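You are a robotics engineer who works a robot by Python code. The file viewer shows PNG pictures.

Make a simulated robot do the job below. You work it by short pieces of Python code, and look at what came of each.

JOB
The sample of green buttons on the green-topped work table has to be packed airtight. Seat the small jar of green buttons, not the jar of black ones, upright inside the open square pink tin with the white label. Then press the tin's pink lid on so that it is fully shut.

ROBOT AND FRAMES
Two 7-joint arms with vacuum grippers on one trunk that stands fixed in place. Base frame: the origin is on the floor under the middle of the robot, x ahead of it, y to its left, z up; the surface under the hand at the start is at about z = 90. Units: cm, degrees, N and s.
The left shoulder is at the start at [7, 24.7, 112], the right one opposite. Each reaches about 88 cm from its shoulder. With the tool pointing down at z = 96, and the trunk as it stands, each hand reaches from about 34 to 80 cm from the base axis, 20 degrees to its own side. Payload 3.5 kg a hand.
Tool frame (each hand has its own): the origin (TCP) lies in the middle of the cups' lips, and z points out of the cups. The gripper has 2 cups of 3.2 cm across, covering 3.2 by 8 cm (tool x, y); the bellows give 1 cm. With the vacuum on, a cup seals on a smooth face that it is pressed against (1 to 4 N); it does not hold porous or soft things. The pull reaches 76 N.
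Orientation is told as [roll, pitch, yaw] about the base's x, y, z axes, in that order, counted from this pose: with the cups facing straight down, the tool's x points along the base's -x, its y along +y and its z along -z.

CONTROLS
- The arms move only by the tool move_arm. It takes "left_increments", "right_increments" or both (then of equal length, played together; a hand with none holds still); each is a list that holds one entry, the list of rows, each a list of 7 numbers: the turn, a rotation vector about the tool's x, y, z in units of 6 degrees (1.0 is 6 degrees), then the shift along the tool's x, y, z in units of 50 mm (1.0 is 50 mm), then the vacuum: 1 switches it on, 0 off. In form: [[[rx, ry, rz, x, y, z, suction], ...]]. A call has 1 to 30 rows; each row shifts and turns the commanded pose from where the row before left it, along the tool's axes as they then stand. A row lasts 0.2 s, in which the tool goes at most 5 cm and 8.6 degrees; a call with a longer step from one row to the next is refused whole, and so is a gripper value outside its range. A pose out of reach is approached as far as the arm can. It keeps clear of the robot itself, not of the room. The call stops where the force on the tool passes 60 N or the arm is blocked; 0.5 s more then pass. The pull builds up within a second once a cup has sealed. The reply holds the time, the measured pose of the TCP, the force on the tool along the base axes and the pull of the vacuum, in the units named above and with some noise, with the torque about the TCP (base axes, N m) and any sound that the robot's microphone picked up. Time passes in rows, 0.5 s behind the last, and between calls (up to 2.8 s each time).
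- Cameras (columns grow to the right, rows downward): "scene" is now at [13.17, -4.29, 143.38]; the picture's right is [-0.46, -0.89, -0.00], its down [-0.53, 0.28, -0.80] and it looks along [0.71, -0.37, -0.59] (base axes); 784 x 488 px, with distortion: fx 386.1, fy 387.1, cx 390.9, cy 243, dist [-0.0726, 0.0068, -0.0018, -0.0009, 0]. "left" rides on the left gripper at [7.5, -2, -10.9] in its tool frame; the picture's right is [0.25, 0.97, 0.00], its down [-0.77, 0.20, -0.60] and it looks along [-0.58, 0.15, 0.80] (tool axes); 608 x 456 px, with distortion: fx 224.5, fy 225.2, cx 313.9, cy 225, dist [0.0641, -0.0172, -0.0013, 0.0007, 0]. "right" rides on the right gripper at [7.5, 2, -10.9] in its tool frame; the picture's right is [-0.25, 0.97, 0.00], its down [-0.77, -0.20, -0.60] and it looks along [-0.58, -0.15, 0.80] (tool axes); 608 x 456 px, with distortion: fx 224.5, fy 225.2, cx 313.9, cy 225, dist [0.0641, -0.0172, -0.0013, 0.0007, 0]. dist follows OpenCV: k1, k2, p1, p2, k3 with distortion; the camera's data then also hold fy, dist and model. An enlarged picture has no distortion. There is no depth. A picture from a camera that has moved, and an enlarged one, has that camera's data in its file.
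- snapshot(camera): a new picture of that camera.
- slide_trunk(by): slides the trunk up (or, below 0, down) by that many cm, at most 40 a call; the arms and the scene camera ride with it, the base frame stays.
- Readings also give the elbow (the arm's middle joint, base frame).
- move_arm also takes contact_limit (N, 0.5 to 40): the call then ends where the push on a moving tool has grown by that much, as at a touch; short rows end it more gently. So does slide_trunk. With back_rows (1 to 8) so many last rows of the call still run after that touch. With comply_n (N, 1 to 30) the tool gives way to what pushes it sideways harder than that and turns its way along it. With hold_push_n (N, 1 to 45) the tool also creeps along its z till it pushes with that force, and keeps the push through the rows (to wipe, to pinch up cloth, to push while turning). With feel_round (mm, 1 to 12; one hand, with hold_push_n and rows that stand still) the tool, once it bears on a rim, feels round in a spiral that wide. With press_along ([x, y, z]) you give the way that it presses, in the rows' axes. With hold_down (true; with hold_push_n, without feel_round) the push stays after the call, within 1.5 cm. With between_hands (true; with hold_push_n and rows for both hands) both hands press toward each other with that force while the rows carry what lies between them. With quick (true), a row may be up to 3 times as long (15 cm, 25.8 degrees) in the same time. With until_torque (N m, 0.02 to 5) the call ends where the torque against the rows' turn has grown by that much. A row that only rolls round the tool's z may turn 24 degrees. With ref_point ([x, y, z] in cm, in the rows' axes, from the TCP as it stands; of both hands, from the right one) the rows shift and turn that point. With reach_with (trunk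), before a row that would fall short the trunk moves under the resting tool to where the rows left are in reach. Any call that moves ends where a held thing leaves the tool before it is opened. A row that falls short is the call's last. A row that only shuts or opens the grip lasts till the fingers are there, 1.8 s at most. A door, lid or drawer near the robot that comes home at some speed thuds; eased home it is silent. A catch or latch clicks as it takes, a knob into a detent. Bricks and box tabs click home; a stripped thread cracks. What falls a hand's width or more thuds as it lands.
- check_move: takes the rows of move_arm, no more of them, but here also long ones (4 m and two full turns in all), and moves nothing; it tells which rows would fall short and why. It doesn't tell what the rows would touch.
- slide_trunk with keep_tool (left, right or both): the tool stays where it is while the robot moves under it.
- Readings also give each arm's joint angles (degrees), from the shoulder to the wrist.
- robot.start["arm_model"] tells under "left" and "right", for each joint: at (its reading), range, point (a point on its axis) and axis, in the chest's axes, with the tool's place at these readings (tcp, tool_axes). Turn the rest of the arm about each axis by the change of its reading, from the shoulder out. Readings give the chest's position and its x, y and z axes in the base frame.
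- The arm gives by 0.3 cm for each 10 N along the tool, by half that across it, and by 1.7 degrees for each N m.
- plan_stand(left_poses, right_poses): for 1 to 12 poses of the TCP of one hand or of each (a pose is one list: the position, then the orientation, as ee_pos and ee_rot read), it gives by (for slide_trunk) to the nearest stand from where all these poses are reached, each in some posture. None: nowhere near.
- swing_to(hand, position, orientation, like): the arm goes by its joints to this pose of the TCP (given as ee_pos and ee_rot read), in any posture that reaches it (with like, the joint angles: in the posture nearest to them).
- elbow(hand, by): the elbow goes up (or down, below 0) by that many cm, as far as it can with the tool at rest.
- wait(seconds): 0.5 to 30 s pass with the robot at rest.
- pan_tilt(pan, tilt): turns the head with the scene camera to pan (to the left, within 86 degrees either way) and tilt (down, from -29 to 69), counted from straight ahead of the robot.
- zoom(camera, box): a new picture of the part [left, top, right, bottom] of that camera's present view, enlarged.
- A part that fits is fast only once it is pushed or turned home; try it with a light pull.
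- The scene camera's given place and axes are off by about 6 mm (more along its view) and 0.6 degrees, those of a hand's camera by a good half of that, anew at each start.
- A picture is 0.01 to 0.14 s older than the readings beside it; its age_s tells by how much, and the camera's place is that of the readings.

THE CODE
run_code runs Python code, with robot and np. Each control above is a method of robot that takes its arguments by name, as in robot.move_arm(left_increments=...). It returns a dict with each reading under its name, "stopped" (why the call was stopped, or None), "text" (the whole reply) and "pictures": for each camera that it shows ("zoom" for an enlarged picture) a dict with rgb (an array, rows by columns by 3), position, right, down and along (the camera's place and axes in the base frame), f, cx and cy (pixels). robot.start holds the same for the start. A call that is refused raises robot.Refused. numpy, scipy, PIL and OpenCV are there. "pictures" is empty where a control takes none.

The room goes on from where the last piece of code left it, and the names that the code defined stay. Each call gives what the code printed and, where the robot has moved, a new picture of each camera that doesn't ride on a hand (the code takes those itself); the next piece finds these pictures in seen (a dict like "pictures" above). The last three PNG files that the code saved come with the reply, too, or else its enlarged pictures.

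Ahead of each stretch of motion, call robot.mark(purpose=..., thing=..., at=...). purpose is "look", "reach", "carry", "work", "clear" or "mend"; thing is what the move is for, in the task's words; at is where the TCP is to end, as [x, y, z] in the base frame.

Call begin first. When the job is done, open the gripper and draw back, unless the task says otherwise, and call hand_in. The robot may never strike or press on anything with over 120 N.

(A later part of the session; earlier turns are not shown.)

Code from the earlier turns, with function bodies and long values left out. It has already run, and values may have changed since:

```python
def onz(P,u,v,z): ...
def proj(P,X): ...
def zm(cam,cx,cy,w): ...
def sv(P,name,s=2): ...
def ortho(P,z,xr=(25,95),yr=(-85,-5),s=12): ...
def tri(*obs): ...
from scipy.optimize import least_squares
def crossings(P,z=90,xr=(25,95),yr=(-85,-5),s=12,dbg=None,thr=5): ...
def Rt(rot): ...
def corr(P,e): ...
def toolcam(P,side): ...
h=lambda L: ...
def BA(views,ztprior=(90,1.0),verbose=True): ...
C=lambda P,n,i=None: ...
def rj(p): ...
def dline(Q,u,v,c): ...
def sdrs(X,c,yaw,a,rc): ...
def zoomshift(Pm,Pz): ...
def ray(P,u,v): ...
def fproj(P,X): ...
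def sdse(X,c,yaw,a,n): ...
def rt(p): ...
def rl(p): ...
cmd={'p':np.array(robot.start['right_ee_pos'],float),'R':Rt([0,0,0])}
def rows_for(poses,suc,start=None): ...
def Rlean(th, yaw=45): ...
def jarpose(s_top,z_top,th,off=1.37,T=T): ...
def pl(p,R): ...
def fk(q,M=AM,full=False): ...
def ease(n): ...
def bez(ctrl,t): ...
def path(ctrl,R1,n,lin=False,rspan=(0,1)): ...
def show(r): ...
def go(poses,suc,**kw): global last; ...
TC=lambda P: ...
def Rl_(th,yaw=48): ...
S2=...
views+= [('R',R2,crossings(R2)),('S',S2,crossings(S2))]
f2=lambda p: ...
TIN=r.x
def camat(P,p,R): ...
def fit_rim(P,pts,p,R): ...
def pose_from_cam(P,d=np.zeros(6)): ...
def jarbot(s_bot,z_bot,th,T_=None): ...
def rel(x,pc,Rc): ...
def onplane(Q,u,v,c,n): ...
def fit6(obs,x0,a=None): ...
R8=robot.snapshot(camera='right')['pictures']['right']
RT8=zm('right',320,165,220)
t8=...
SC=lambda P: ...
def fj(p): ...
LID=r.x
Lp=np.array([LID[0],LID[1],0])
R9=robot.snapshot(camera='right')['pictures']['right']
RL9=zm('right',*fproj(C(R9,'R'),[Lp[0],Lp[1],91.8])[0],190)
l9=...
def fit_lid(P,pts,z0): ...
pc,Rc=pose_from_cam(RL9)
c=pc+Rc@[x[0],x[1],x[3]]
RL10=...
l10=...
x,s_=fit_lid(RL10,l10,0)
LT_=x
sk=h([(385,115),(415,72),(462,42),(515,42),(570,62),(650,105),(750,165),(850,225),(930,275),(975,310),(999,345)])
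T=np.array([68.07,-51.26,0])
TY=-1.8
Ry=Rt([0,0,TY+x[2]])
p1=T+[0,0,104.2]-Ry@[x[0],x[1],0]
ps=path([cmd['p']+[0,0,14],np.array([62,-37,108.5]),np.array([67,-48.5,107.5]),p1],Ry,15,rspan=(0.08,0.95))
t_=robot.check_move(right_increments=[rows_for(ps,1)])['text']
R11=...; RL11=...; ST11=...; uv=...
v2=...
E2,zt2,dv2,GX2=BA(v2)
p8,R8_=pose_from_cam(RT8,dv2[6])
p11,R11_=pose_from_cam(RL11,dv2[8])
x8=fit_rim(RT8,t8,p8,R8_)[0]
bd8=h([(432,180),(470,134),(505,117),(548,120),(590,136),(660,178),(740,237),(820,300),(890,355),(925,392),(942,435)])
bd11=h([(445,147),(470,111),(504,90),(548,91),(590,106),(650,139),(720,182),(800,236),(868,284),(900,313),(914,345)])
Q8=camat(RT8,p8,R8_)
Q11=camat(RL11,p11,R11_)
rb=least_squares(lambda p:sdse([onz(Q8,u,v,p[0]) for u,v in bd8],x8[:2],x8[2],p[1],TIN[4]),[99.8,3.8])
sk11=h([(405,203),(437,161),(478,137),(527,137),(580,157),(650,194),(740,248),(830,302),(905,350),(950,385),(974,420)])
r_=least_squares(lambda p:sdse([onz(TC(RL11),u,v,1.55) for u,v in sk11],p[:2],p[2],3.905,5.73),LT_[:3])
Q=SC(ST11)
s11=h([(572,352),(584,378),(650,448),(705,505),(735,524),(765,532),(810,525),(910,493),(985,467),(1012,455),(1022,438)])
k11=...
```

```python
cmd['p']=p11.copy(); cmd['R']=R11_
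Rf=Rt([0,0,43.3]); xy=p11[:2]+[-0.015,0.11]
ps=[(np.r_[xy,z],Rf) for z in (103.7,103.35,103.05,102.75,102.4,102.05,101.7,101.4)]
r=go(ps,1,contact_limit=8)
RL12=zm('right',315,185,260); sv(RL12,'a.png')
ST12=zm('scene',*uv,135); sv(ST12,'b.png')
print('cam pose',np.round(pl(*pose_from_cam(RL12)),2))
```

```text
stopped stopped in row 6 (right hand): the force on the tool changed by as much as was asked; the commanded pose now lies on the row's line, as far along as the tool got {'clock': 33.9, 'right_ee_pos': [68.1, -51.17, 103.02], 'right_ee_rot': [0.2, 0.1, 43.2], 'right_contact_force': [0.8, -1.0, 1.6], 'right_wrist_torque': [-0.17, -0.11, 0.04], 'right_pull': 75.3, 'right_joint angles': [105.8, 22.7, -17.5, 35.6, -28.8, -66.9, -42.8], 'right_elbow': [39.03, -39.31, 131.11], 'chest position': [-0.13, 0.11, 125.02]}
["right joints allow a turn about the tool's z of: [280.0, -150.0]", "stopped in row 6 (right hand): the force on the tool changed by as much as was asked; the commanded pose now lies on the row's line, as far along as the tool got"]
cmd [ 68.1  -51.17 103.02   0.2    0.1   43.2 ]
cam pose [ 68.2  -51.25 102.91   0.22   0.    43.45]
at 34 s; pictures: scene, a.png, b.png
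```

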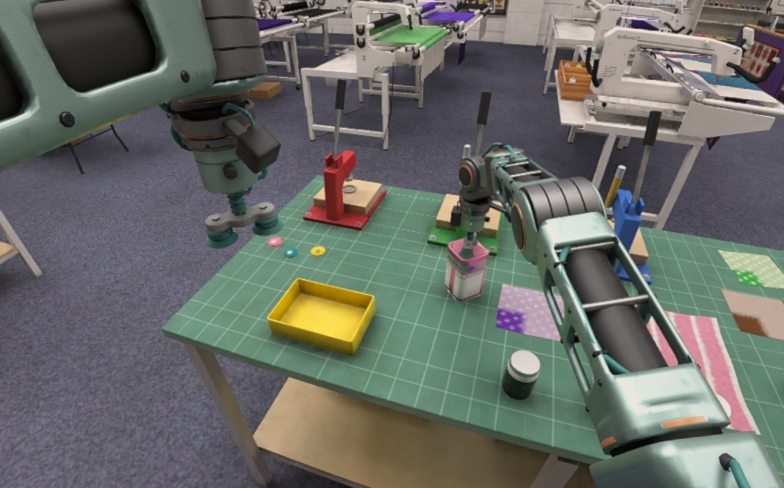

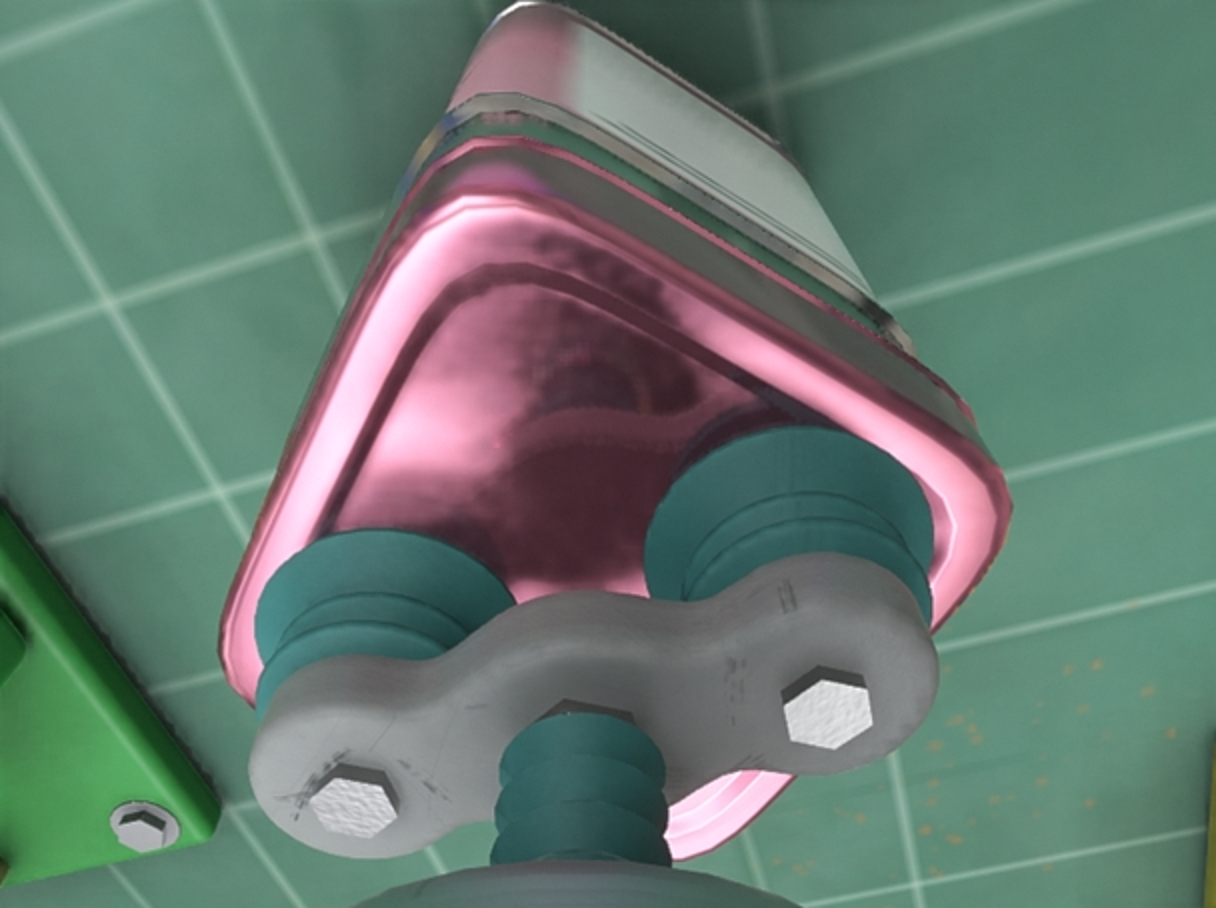

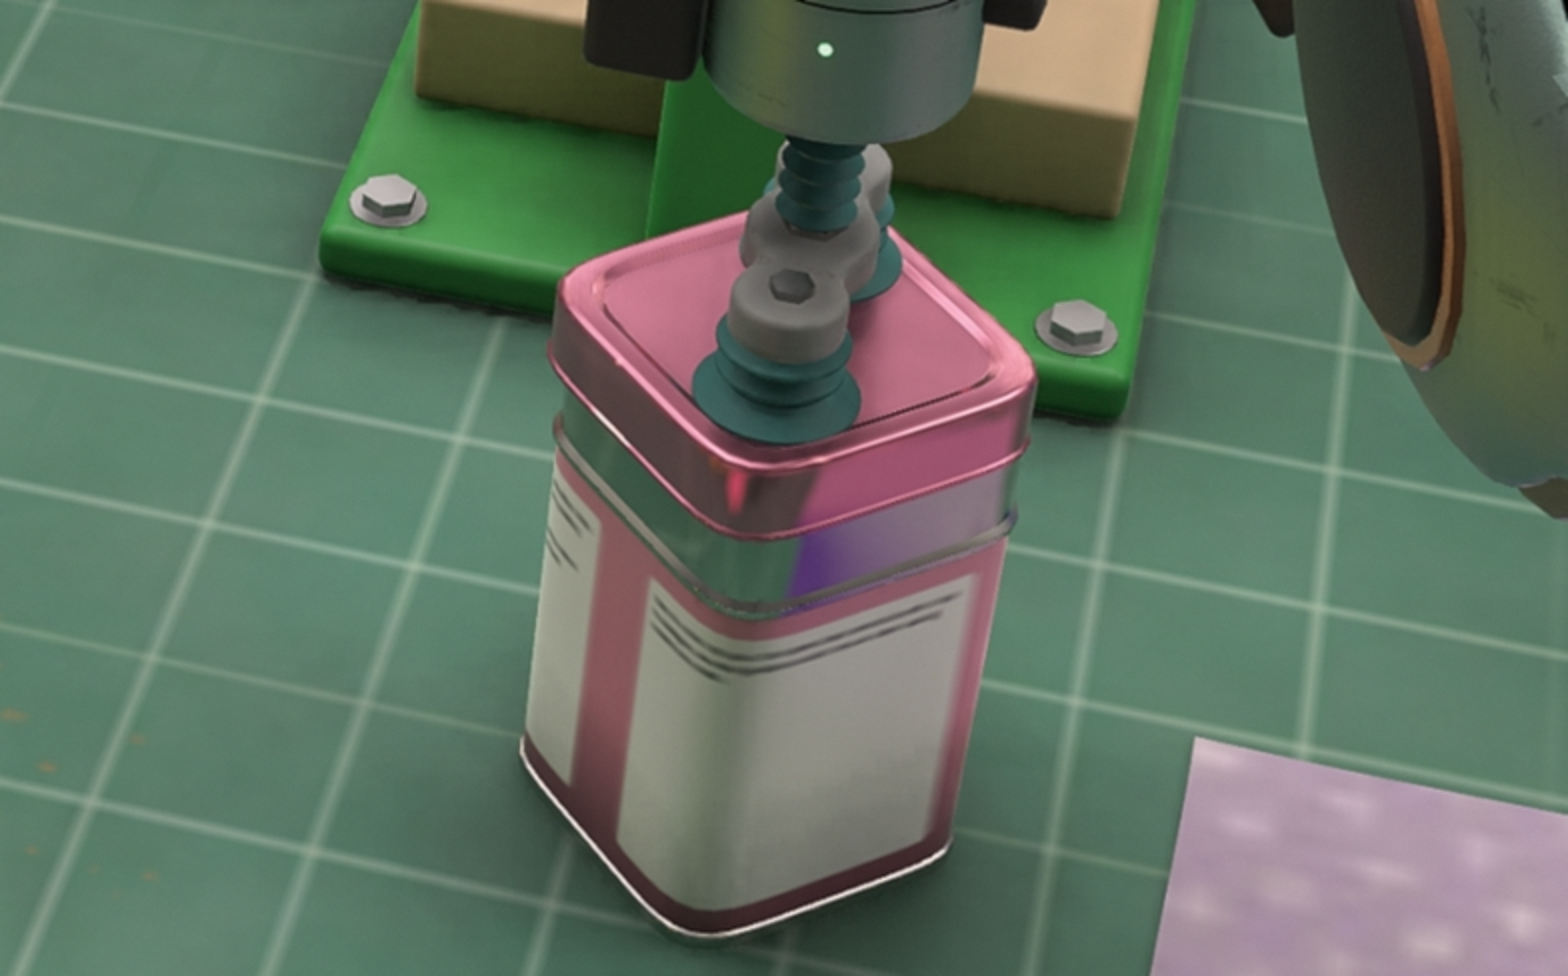

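```python
p12,R12_=pose_from_cam(RL12); p12[2]=102.97
Q12=camat(RL12,p12,R12_)
bd12=h([(395,192),(418,152),(446,114),(480,93),(523,93),(570,110),(630,143),(700,184),(790,244),(860,293),(895,320),(915,350)])
r_=least_squares(lambda p:sdse([onz(Q12,u,v,rb.x[0]) for u,v in bd12],p[:2],p[2],rb.x[1],TIN[4]),x8[:3]);print('tin from bead',r_.x,r_.fun.std())
print('lid',p12+R12_@[-0.085,0.149,1.6],p12+R12_@[-0.054,0.043,1.6])
k12=h([(549,355),(562,380),(630,452),(690,510),(722,532),(755,539),(800,532),(900,502),(980,476),(1016,459),(1028,442)])
Q=SC(ST12)
for z in (101.35,101.42,101.5): print(z,least_squares(lambda p:sdse([onz(Q,u,v,z) for u,v in k12],p[:2],p[2],p[3],TIN[4]),[68,-51,0,3.8]).x.round(2))
# lid silhouette in the hand camera
sil=h([(252,703),(230,685),(219,645),(229,595),(262,510),(310,400),(1003,472),(1013,507),(1002,553),(975,590),(940,627),(790,780),(755,820),(720,846),(680,859)])
r_=least_squares(lambda p:sdse([onz(TC(RL11),u,v,0.05) for u,v in sil],p[:2],p[2],p[3],5.6),[0,0,45,3.8]);print(r_.x,r_.fun.std())
```

```text
tin from bead [ 68.11041818 -51.30816208  -2.04506083] 0.014123121910595846
lid [ 68.15641174 -51.08290995 101.3705901 ] [ 68.2067967  -51.18118602 101.37017855]
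101.35 [ 68.31 -51.33  -1.91   3.92]
101.42 [ 68.24 -51.28  -1.91   3.91]
101.5 [ 68.16 -51.21  -1.91   3.91]
[-0.13990895  0.12916463 44.95339642  3.89862997] 0.021953895652699174
at 34 s; pictures: none, as the robot has not moved
```

```python
cmd['p']=np.array([68.16,-51.22,102.97]); cmd['R']=Rt([0.2,0.05,43.35])
Rf=Rt([0.05,0,43.15]); xy=cmd['p'][:2]+[-0.08,-0.18]
ps=[(np.r_[xy,z],Rf) for z in (103.12,103.12,102.9,102.65,102.35,102.0,101.7,101.4)]
robot.mark(purpose='work',thing='pink lid',at=[float(xy[0]),float(xy[1]),101.5])
r=go(ps,1,contact_limit=10)
RL13=zm('right',315,185,260); sv(RL13,'a.png')
ST13=zm('scene',*uv,135); sv(ST13,'b.png')
print('cam pose',np.round(pl(*pose_from_cam(RL13)),2))
```

```text
stopped stopped in row 6 (right hand): the force on the tool changed by as much as was asked; the commanded pose now lies on the row's line, as far along as the tool got {'clock': 35.6, 'right_ee_pos': [68.11, -51.54, 102.63], 'right_ee_rot': [-0.2, -0.2, 43.4], 'right_contact_force': [0.3, -0.4, -0.9], 'right_wrist_torque': [-0.16, -0.07, 0.01], 'right_pull': 75.4, 'right_joint angles': [106.2, 22.6, -18.3, 36.8, -29.2, -65.5, -42.9], 'right_elbow': [39.32, -39.27, 131.26], 'chest position': [0.06, -0.07, 124.98]}
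["right joints allow a turn about the tool's z of: [280.0, -150.0]", "stopped in row 6 (right hand): the force on the tool changed by as much as was asked; the commanded pose now lies on the row's line, as far along as the tool got"]
cmd [ 68.11 -51.54 102.63  -0.2   -0.2   43.4 ]
cam pose [ 68.15 -51.49 102.62  -0.11  -0.37  43.36]
at 36 s; pictures: scene, a.png, b.png
```

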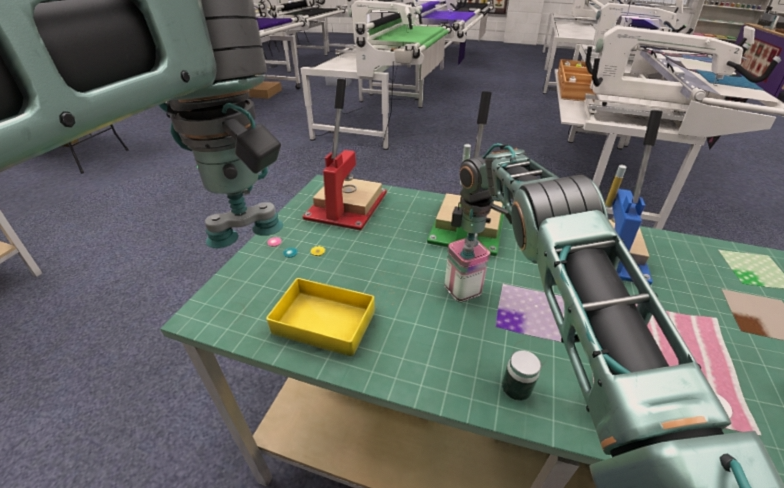

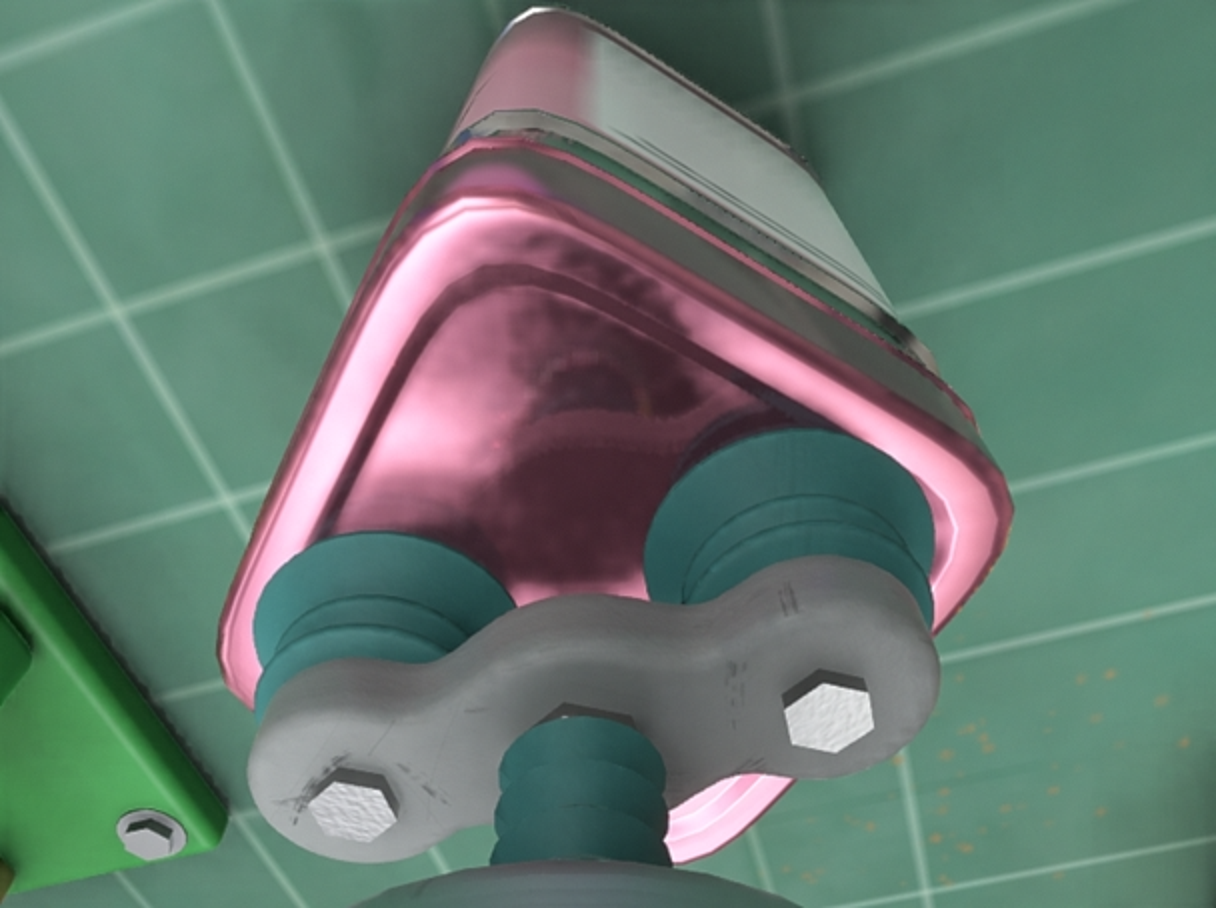

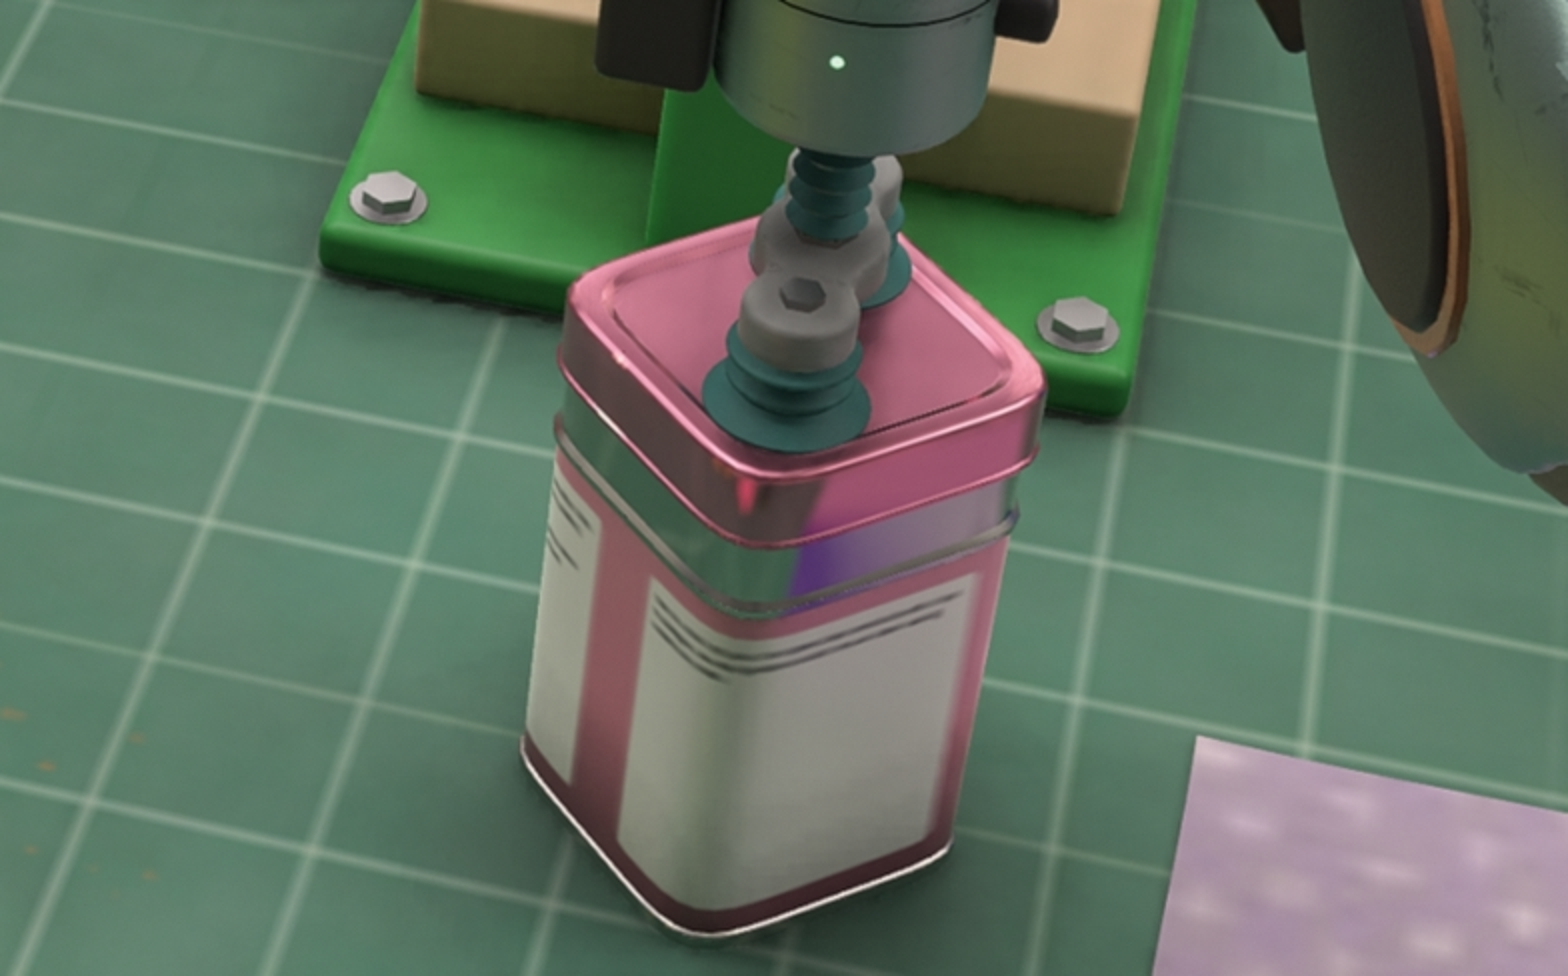

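```python
r=go([(cmd['p'],cmd['R'])]*8,1,hold_push_n=35)
RL14=zm('right',315,185,260); sv(RL14,'a.png')
ST14=zm('scene',*uv,135); sv(ST14,'b.png')
print('cam pose',np.round(pl(*pose_from_cam(RL14)),2))
```

```text
stopped None {'clock': 37.5, 'right_ee_pos': [68.0, -51.44, 101.31], 'right_ee_rot': [-0.1, -0.3, 43.4], 'right_contact_force': [6.9, -5.1, 30.3], 'right_mean force': [4.56, -3.32, 15.83], 'right_wrist_torque': [0.02, 0.24, 0.02], 'right_pull': 75.3, 'right_joint angles': [103.0, 23.3, -16.4, 33.8, -28.1, -65.8, -43.6], 'right_elbow': [39.27, -39.69, 129.73], 'chest position': [-0.4, 0.33, 125.14]}
["right joints allow a turn about the tool's z of: [280.0, -150.0]", 'heard: snap']
cmd [ 68.   -51.44 101.31  -0.1   -0.3   43.4 ]
cam pose [ 67.92 -51.44 101.18  -0.2   -0.19  43.3 ]
at 38 s; pictures: scene, a.png, b.png
```

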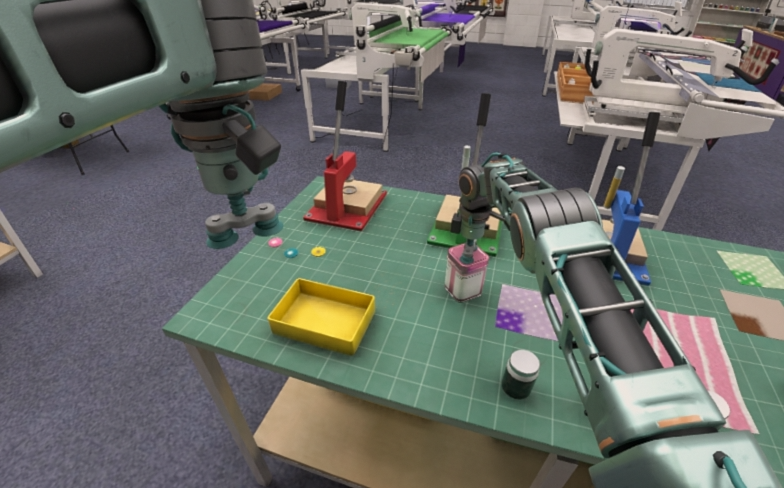

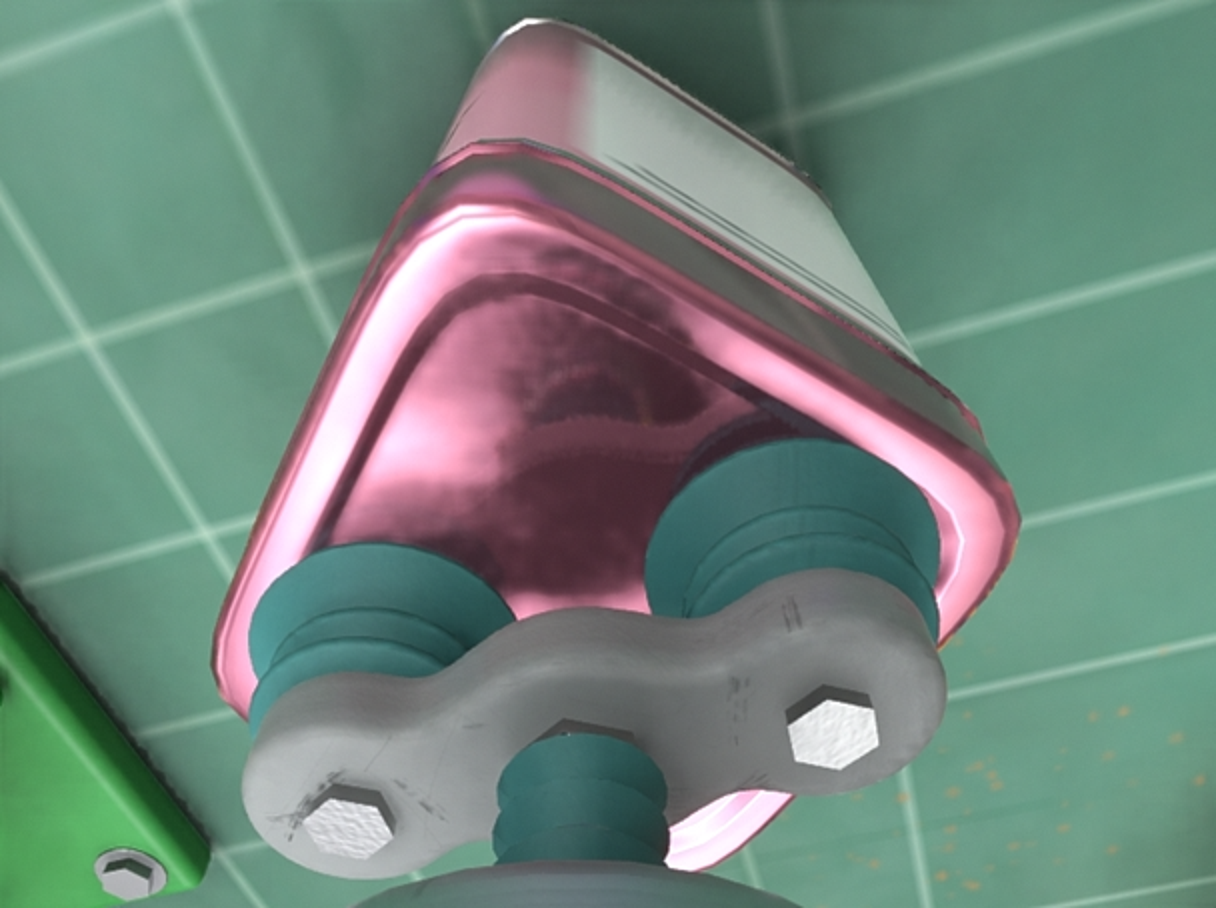

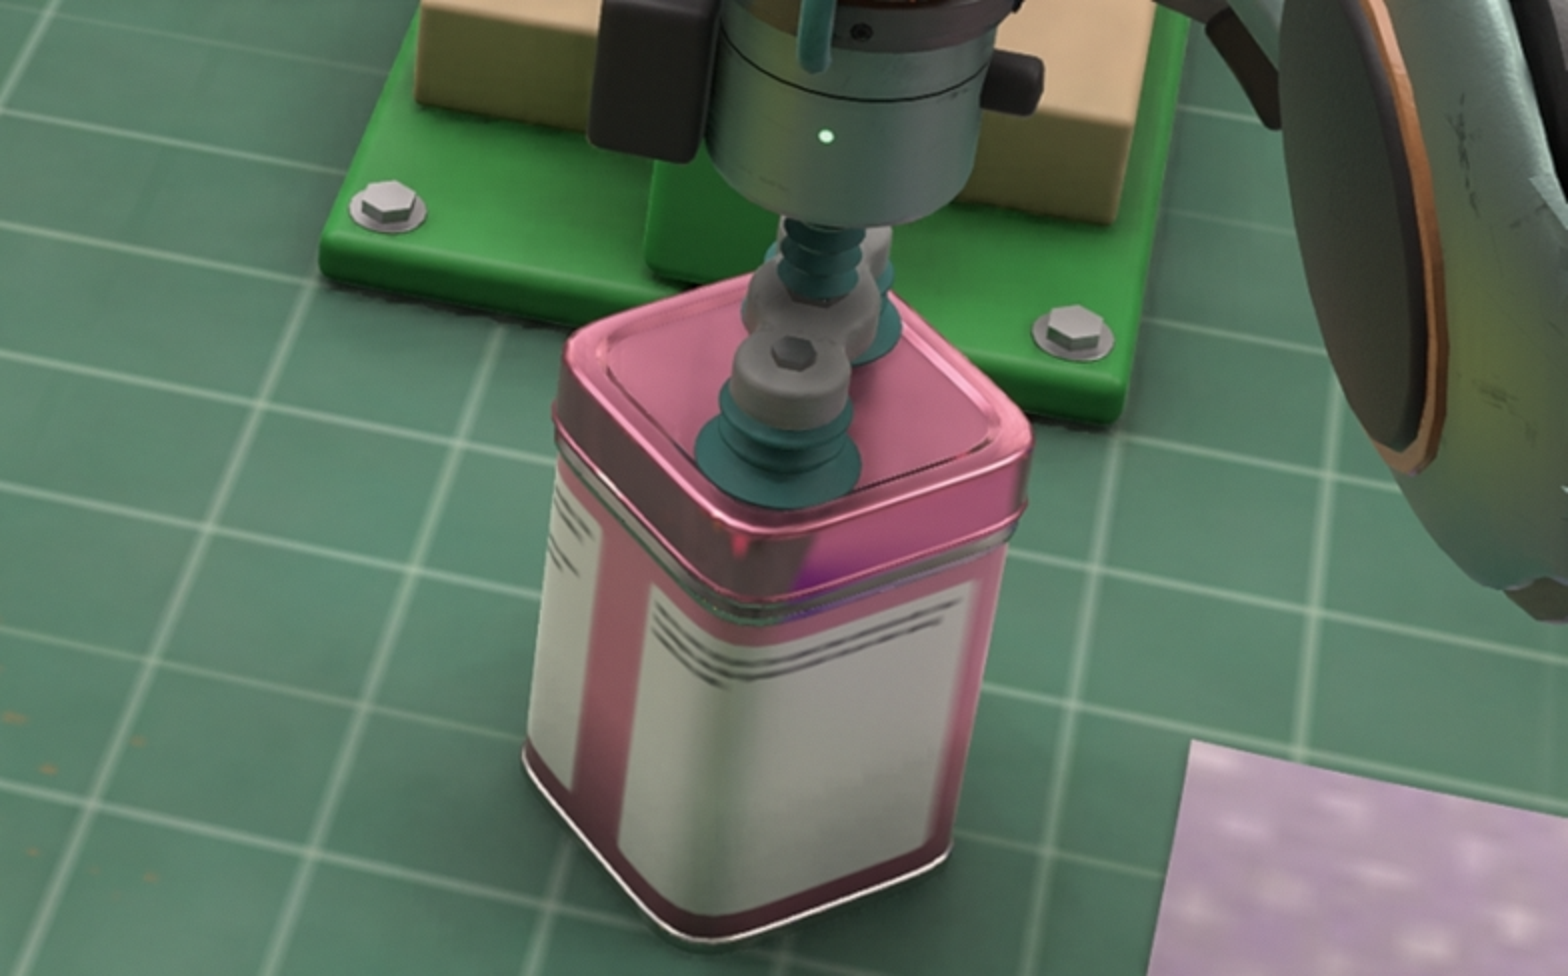

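```python
RL15=zm('right',315,185,260); sv(RL15,'a.png')
ST15=zm('scene',*uv,135); sv(ST15,'b.png')
print('cam pose',np.round(pl(*pose_from_cam(RL15)),2),ST15['position'],ST14['position'],ST13['position'])
for P,b in ((RL11,[(826,710),(356,804)]),(RL14,[(833,733),(349,828)])):
    r_=least_squares(lambda p:np.r_[onz(TC(P),*h(b)[0],p[0])[:2]-[0,2.4],onz(TC(P),*h(b)[1],p[1])[:2]-[0,-2.4]],[-3,-3]); print(r_.x)
```

```text
cam pose [ 67.92 -51.44 101.18  -0.2   -0.19  43.3 ] [ 12.69  -3.9  156.51] [ 12.69  -3.9  156.51] [ 13.24  -4.3  156.41]
[-2.84771842 -2.86097042]
[-3.17304948 -3.18977021]
at 38 s; pictures: a.png, b.png
```

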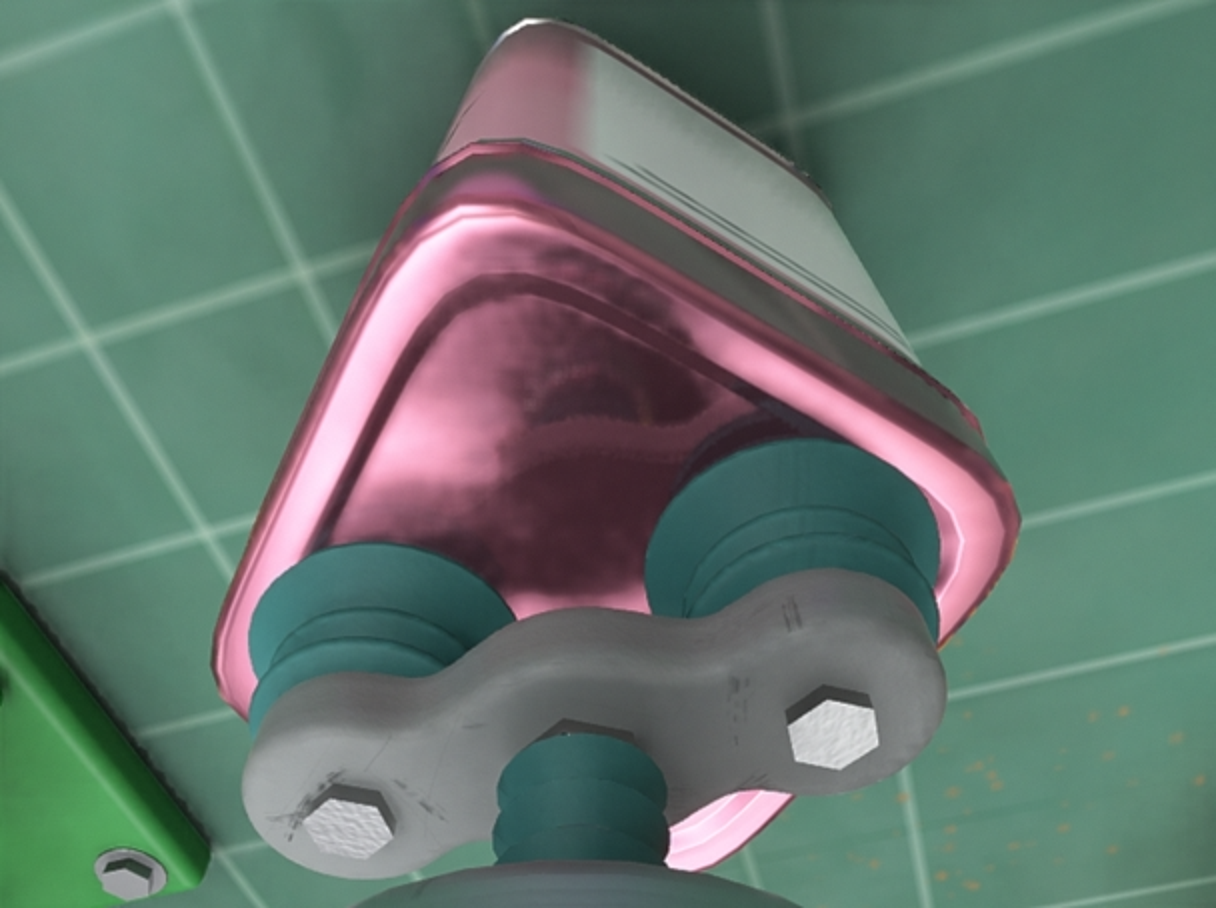

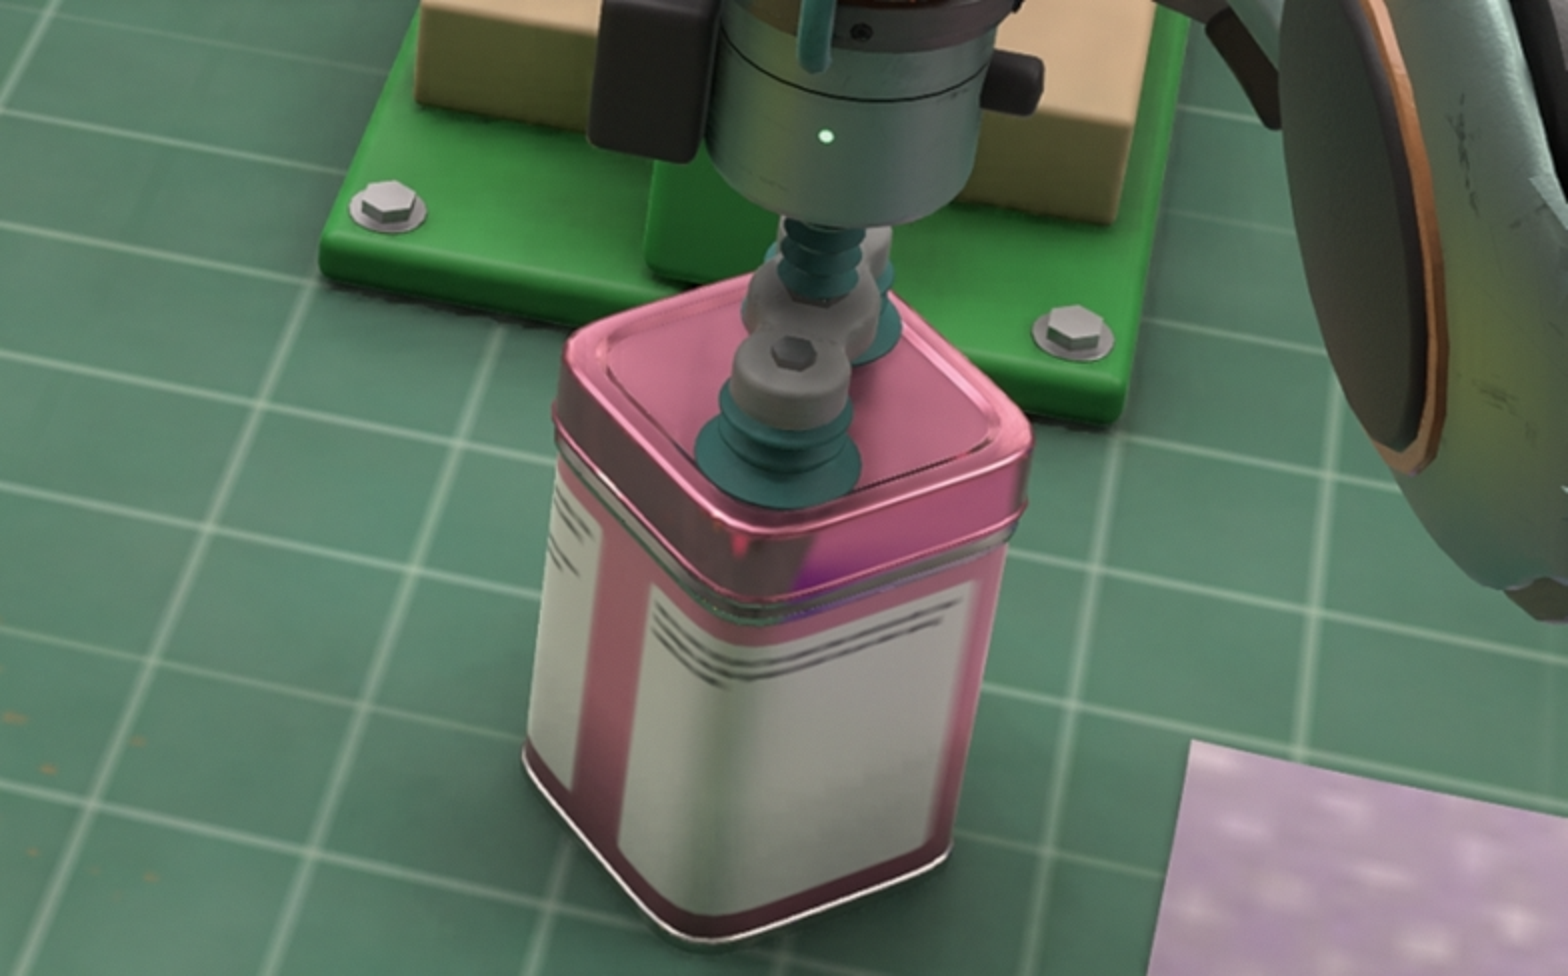

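```python
p0=cmd['p'].copy()
robot.mark(purpose='work',thing='pink lid',at=[68.1,-51.45,102.0])
r=go([(p0+[0,0,d],cmd['R']) for d in (0.4,0.9,1.3,1.55,1.55,1.55)],1)
RL16=zm('right',315,185,260); sv(RL16,'a.png')
ST16=zm('scene',*uv,135); sv(ST16,'b.png')
print('cam pose',np.round(pl(*pose_from_cam(RL16)),2))
```

```text
stopped None {'clock': 38.8, 'right_ee_pos': [67.96, -51.45, 101.08], 'right_ee_rot': [0.0, 0.0, 43.4], 'right_contact_force': [3.1, 1.8, 2.8], 'right_mean force': [2.36, 1.47, 3.22], 'right_wrist_torque': [-0.15, -0.07, 0.03], 'right_pull': 75.8, 'right_joint angles': [104.2, 22.7, -17.7, 35.9, -28.7, -64.7, -43.2], 'right_elbow': [39.15, -39.44, 130.1], 'chest position': [-0.05, 0.14, 125.13]}
["right joints allow a turn about the tool's z of: [280.0, -150.0]"]
cmd [ 68.   -51.44 102.86  -0.1   -0.3   43.4 ]
cam pose [ 67.91 -51.46 101.1    0.09  -0.1   43.46]
at 39 s; pictures: scene, a.png, b.png
```

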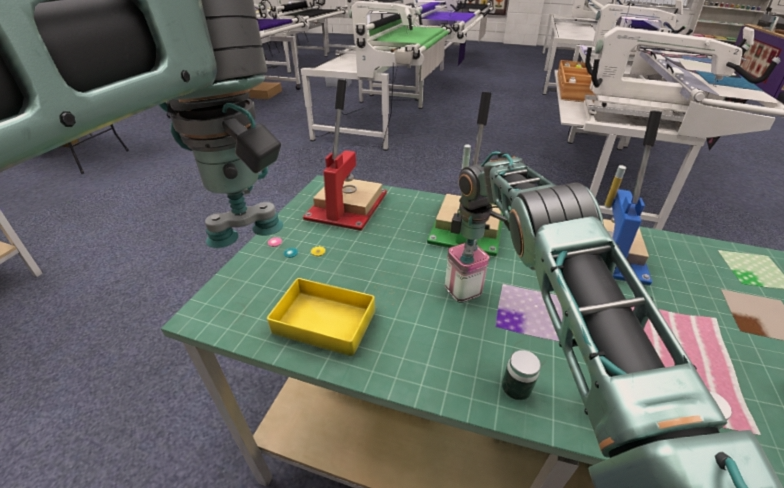

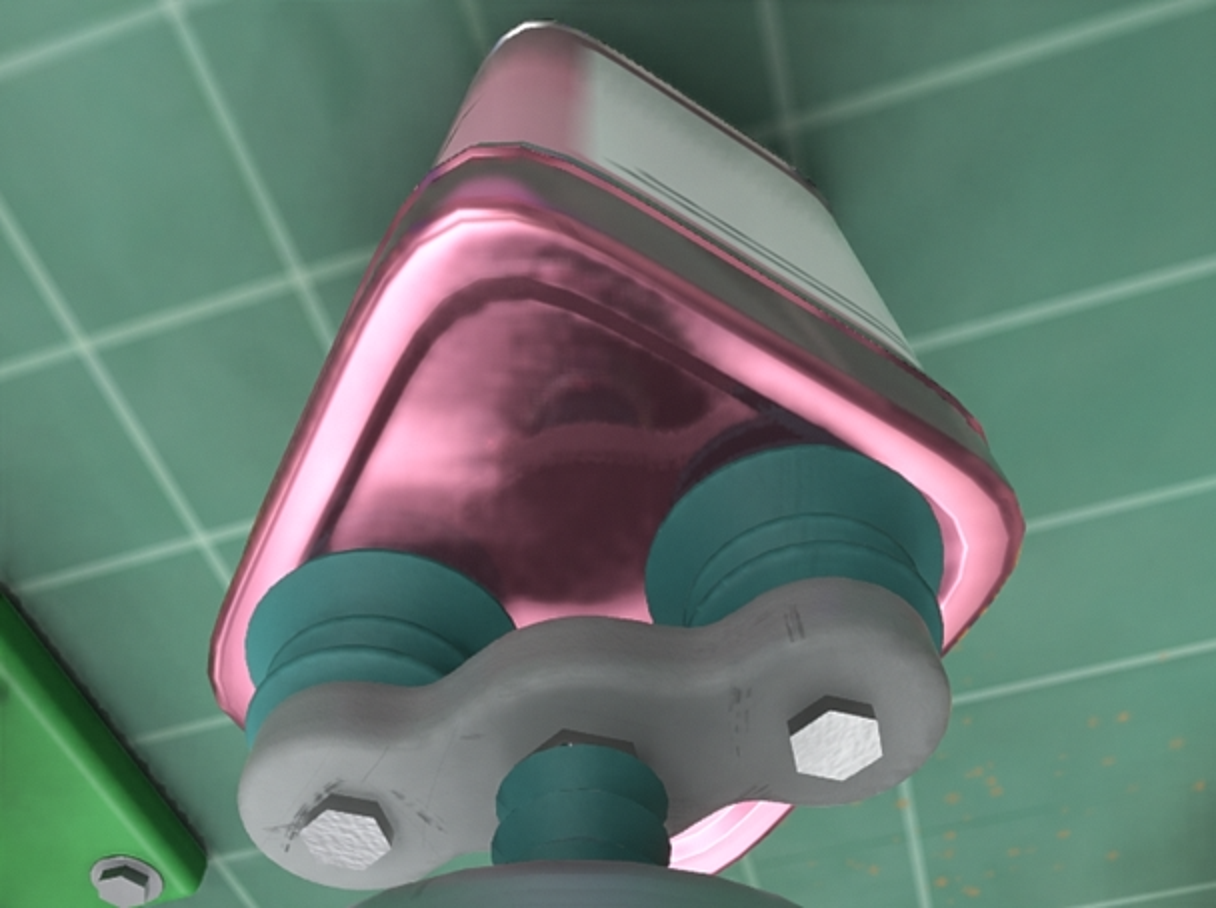

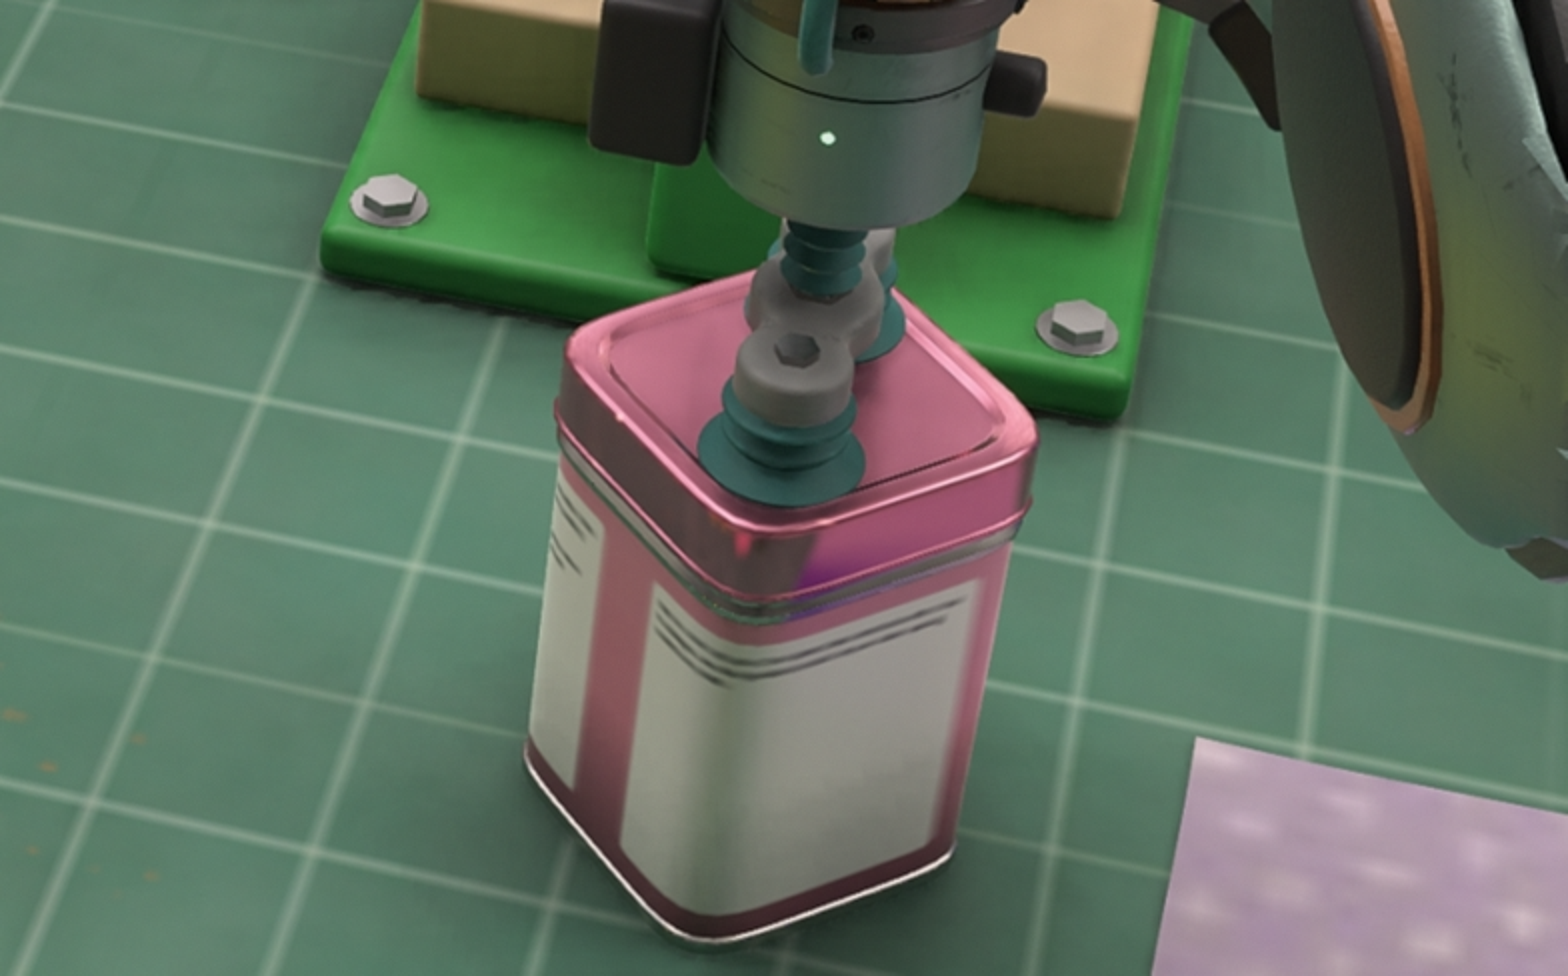

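```python
cmd['p']=np.array([67.94,-51.45,101.05]); p0=cmd['p'].copy()
r=go([(p0+[0,0,d],cmd['R']) for d in (0.35,0.7,0.85,0.85,0.85,0.85)],1)
RL17=zm('right',315,185,260); sv(RL17,'a.png')
ST17=zm('scene',*uv,135); sv(ST17,'b.png')
print('cam pose',np.round(pl(*pose_from_cam(RL17)),2))
```

```text
stopped None {'clock': 40.1, 'right_ee_pos': [68.06, -51.41, 101.4], 'right_ee_rot': [-0.2, 0.2, 43.4], 'right_contact_force': [3.0, 0.4, -5.1], 'right_mean force': [2.84, -0.35, -5.14], 'right_wrist_torque': [-0.29, -0.16, 0.04], 'right_pull': 75.5, 'right_joint angles': [105.0, 22.4, -18.3, 36.7, -28.8, -64.6, -43.1], 'right_elbow': [39.25, -39.21, 130.67], 'chest position': [0.11, 0.03, 125.1]}
["right joints allow a turn about the tool's z of: [280.0, -150.0]"]
cmd [ 67.94 -51.45 101.9   -0.1   -0.3   43.4 ]
cam pose [ 67.89 -51.51 101.45  -0.02   0.01  43.37]
at 40 s; pictures: scene, a.png, b.png
```

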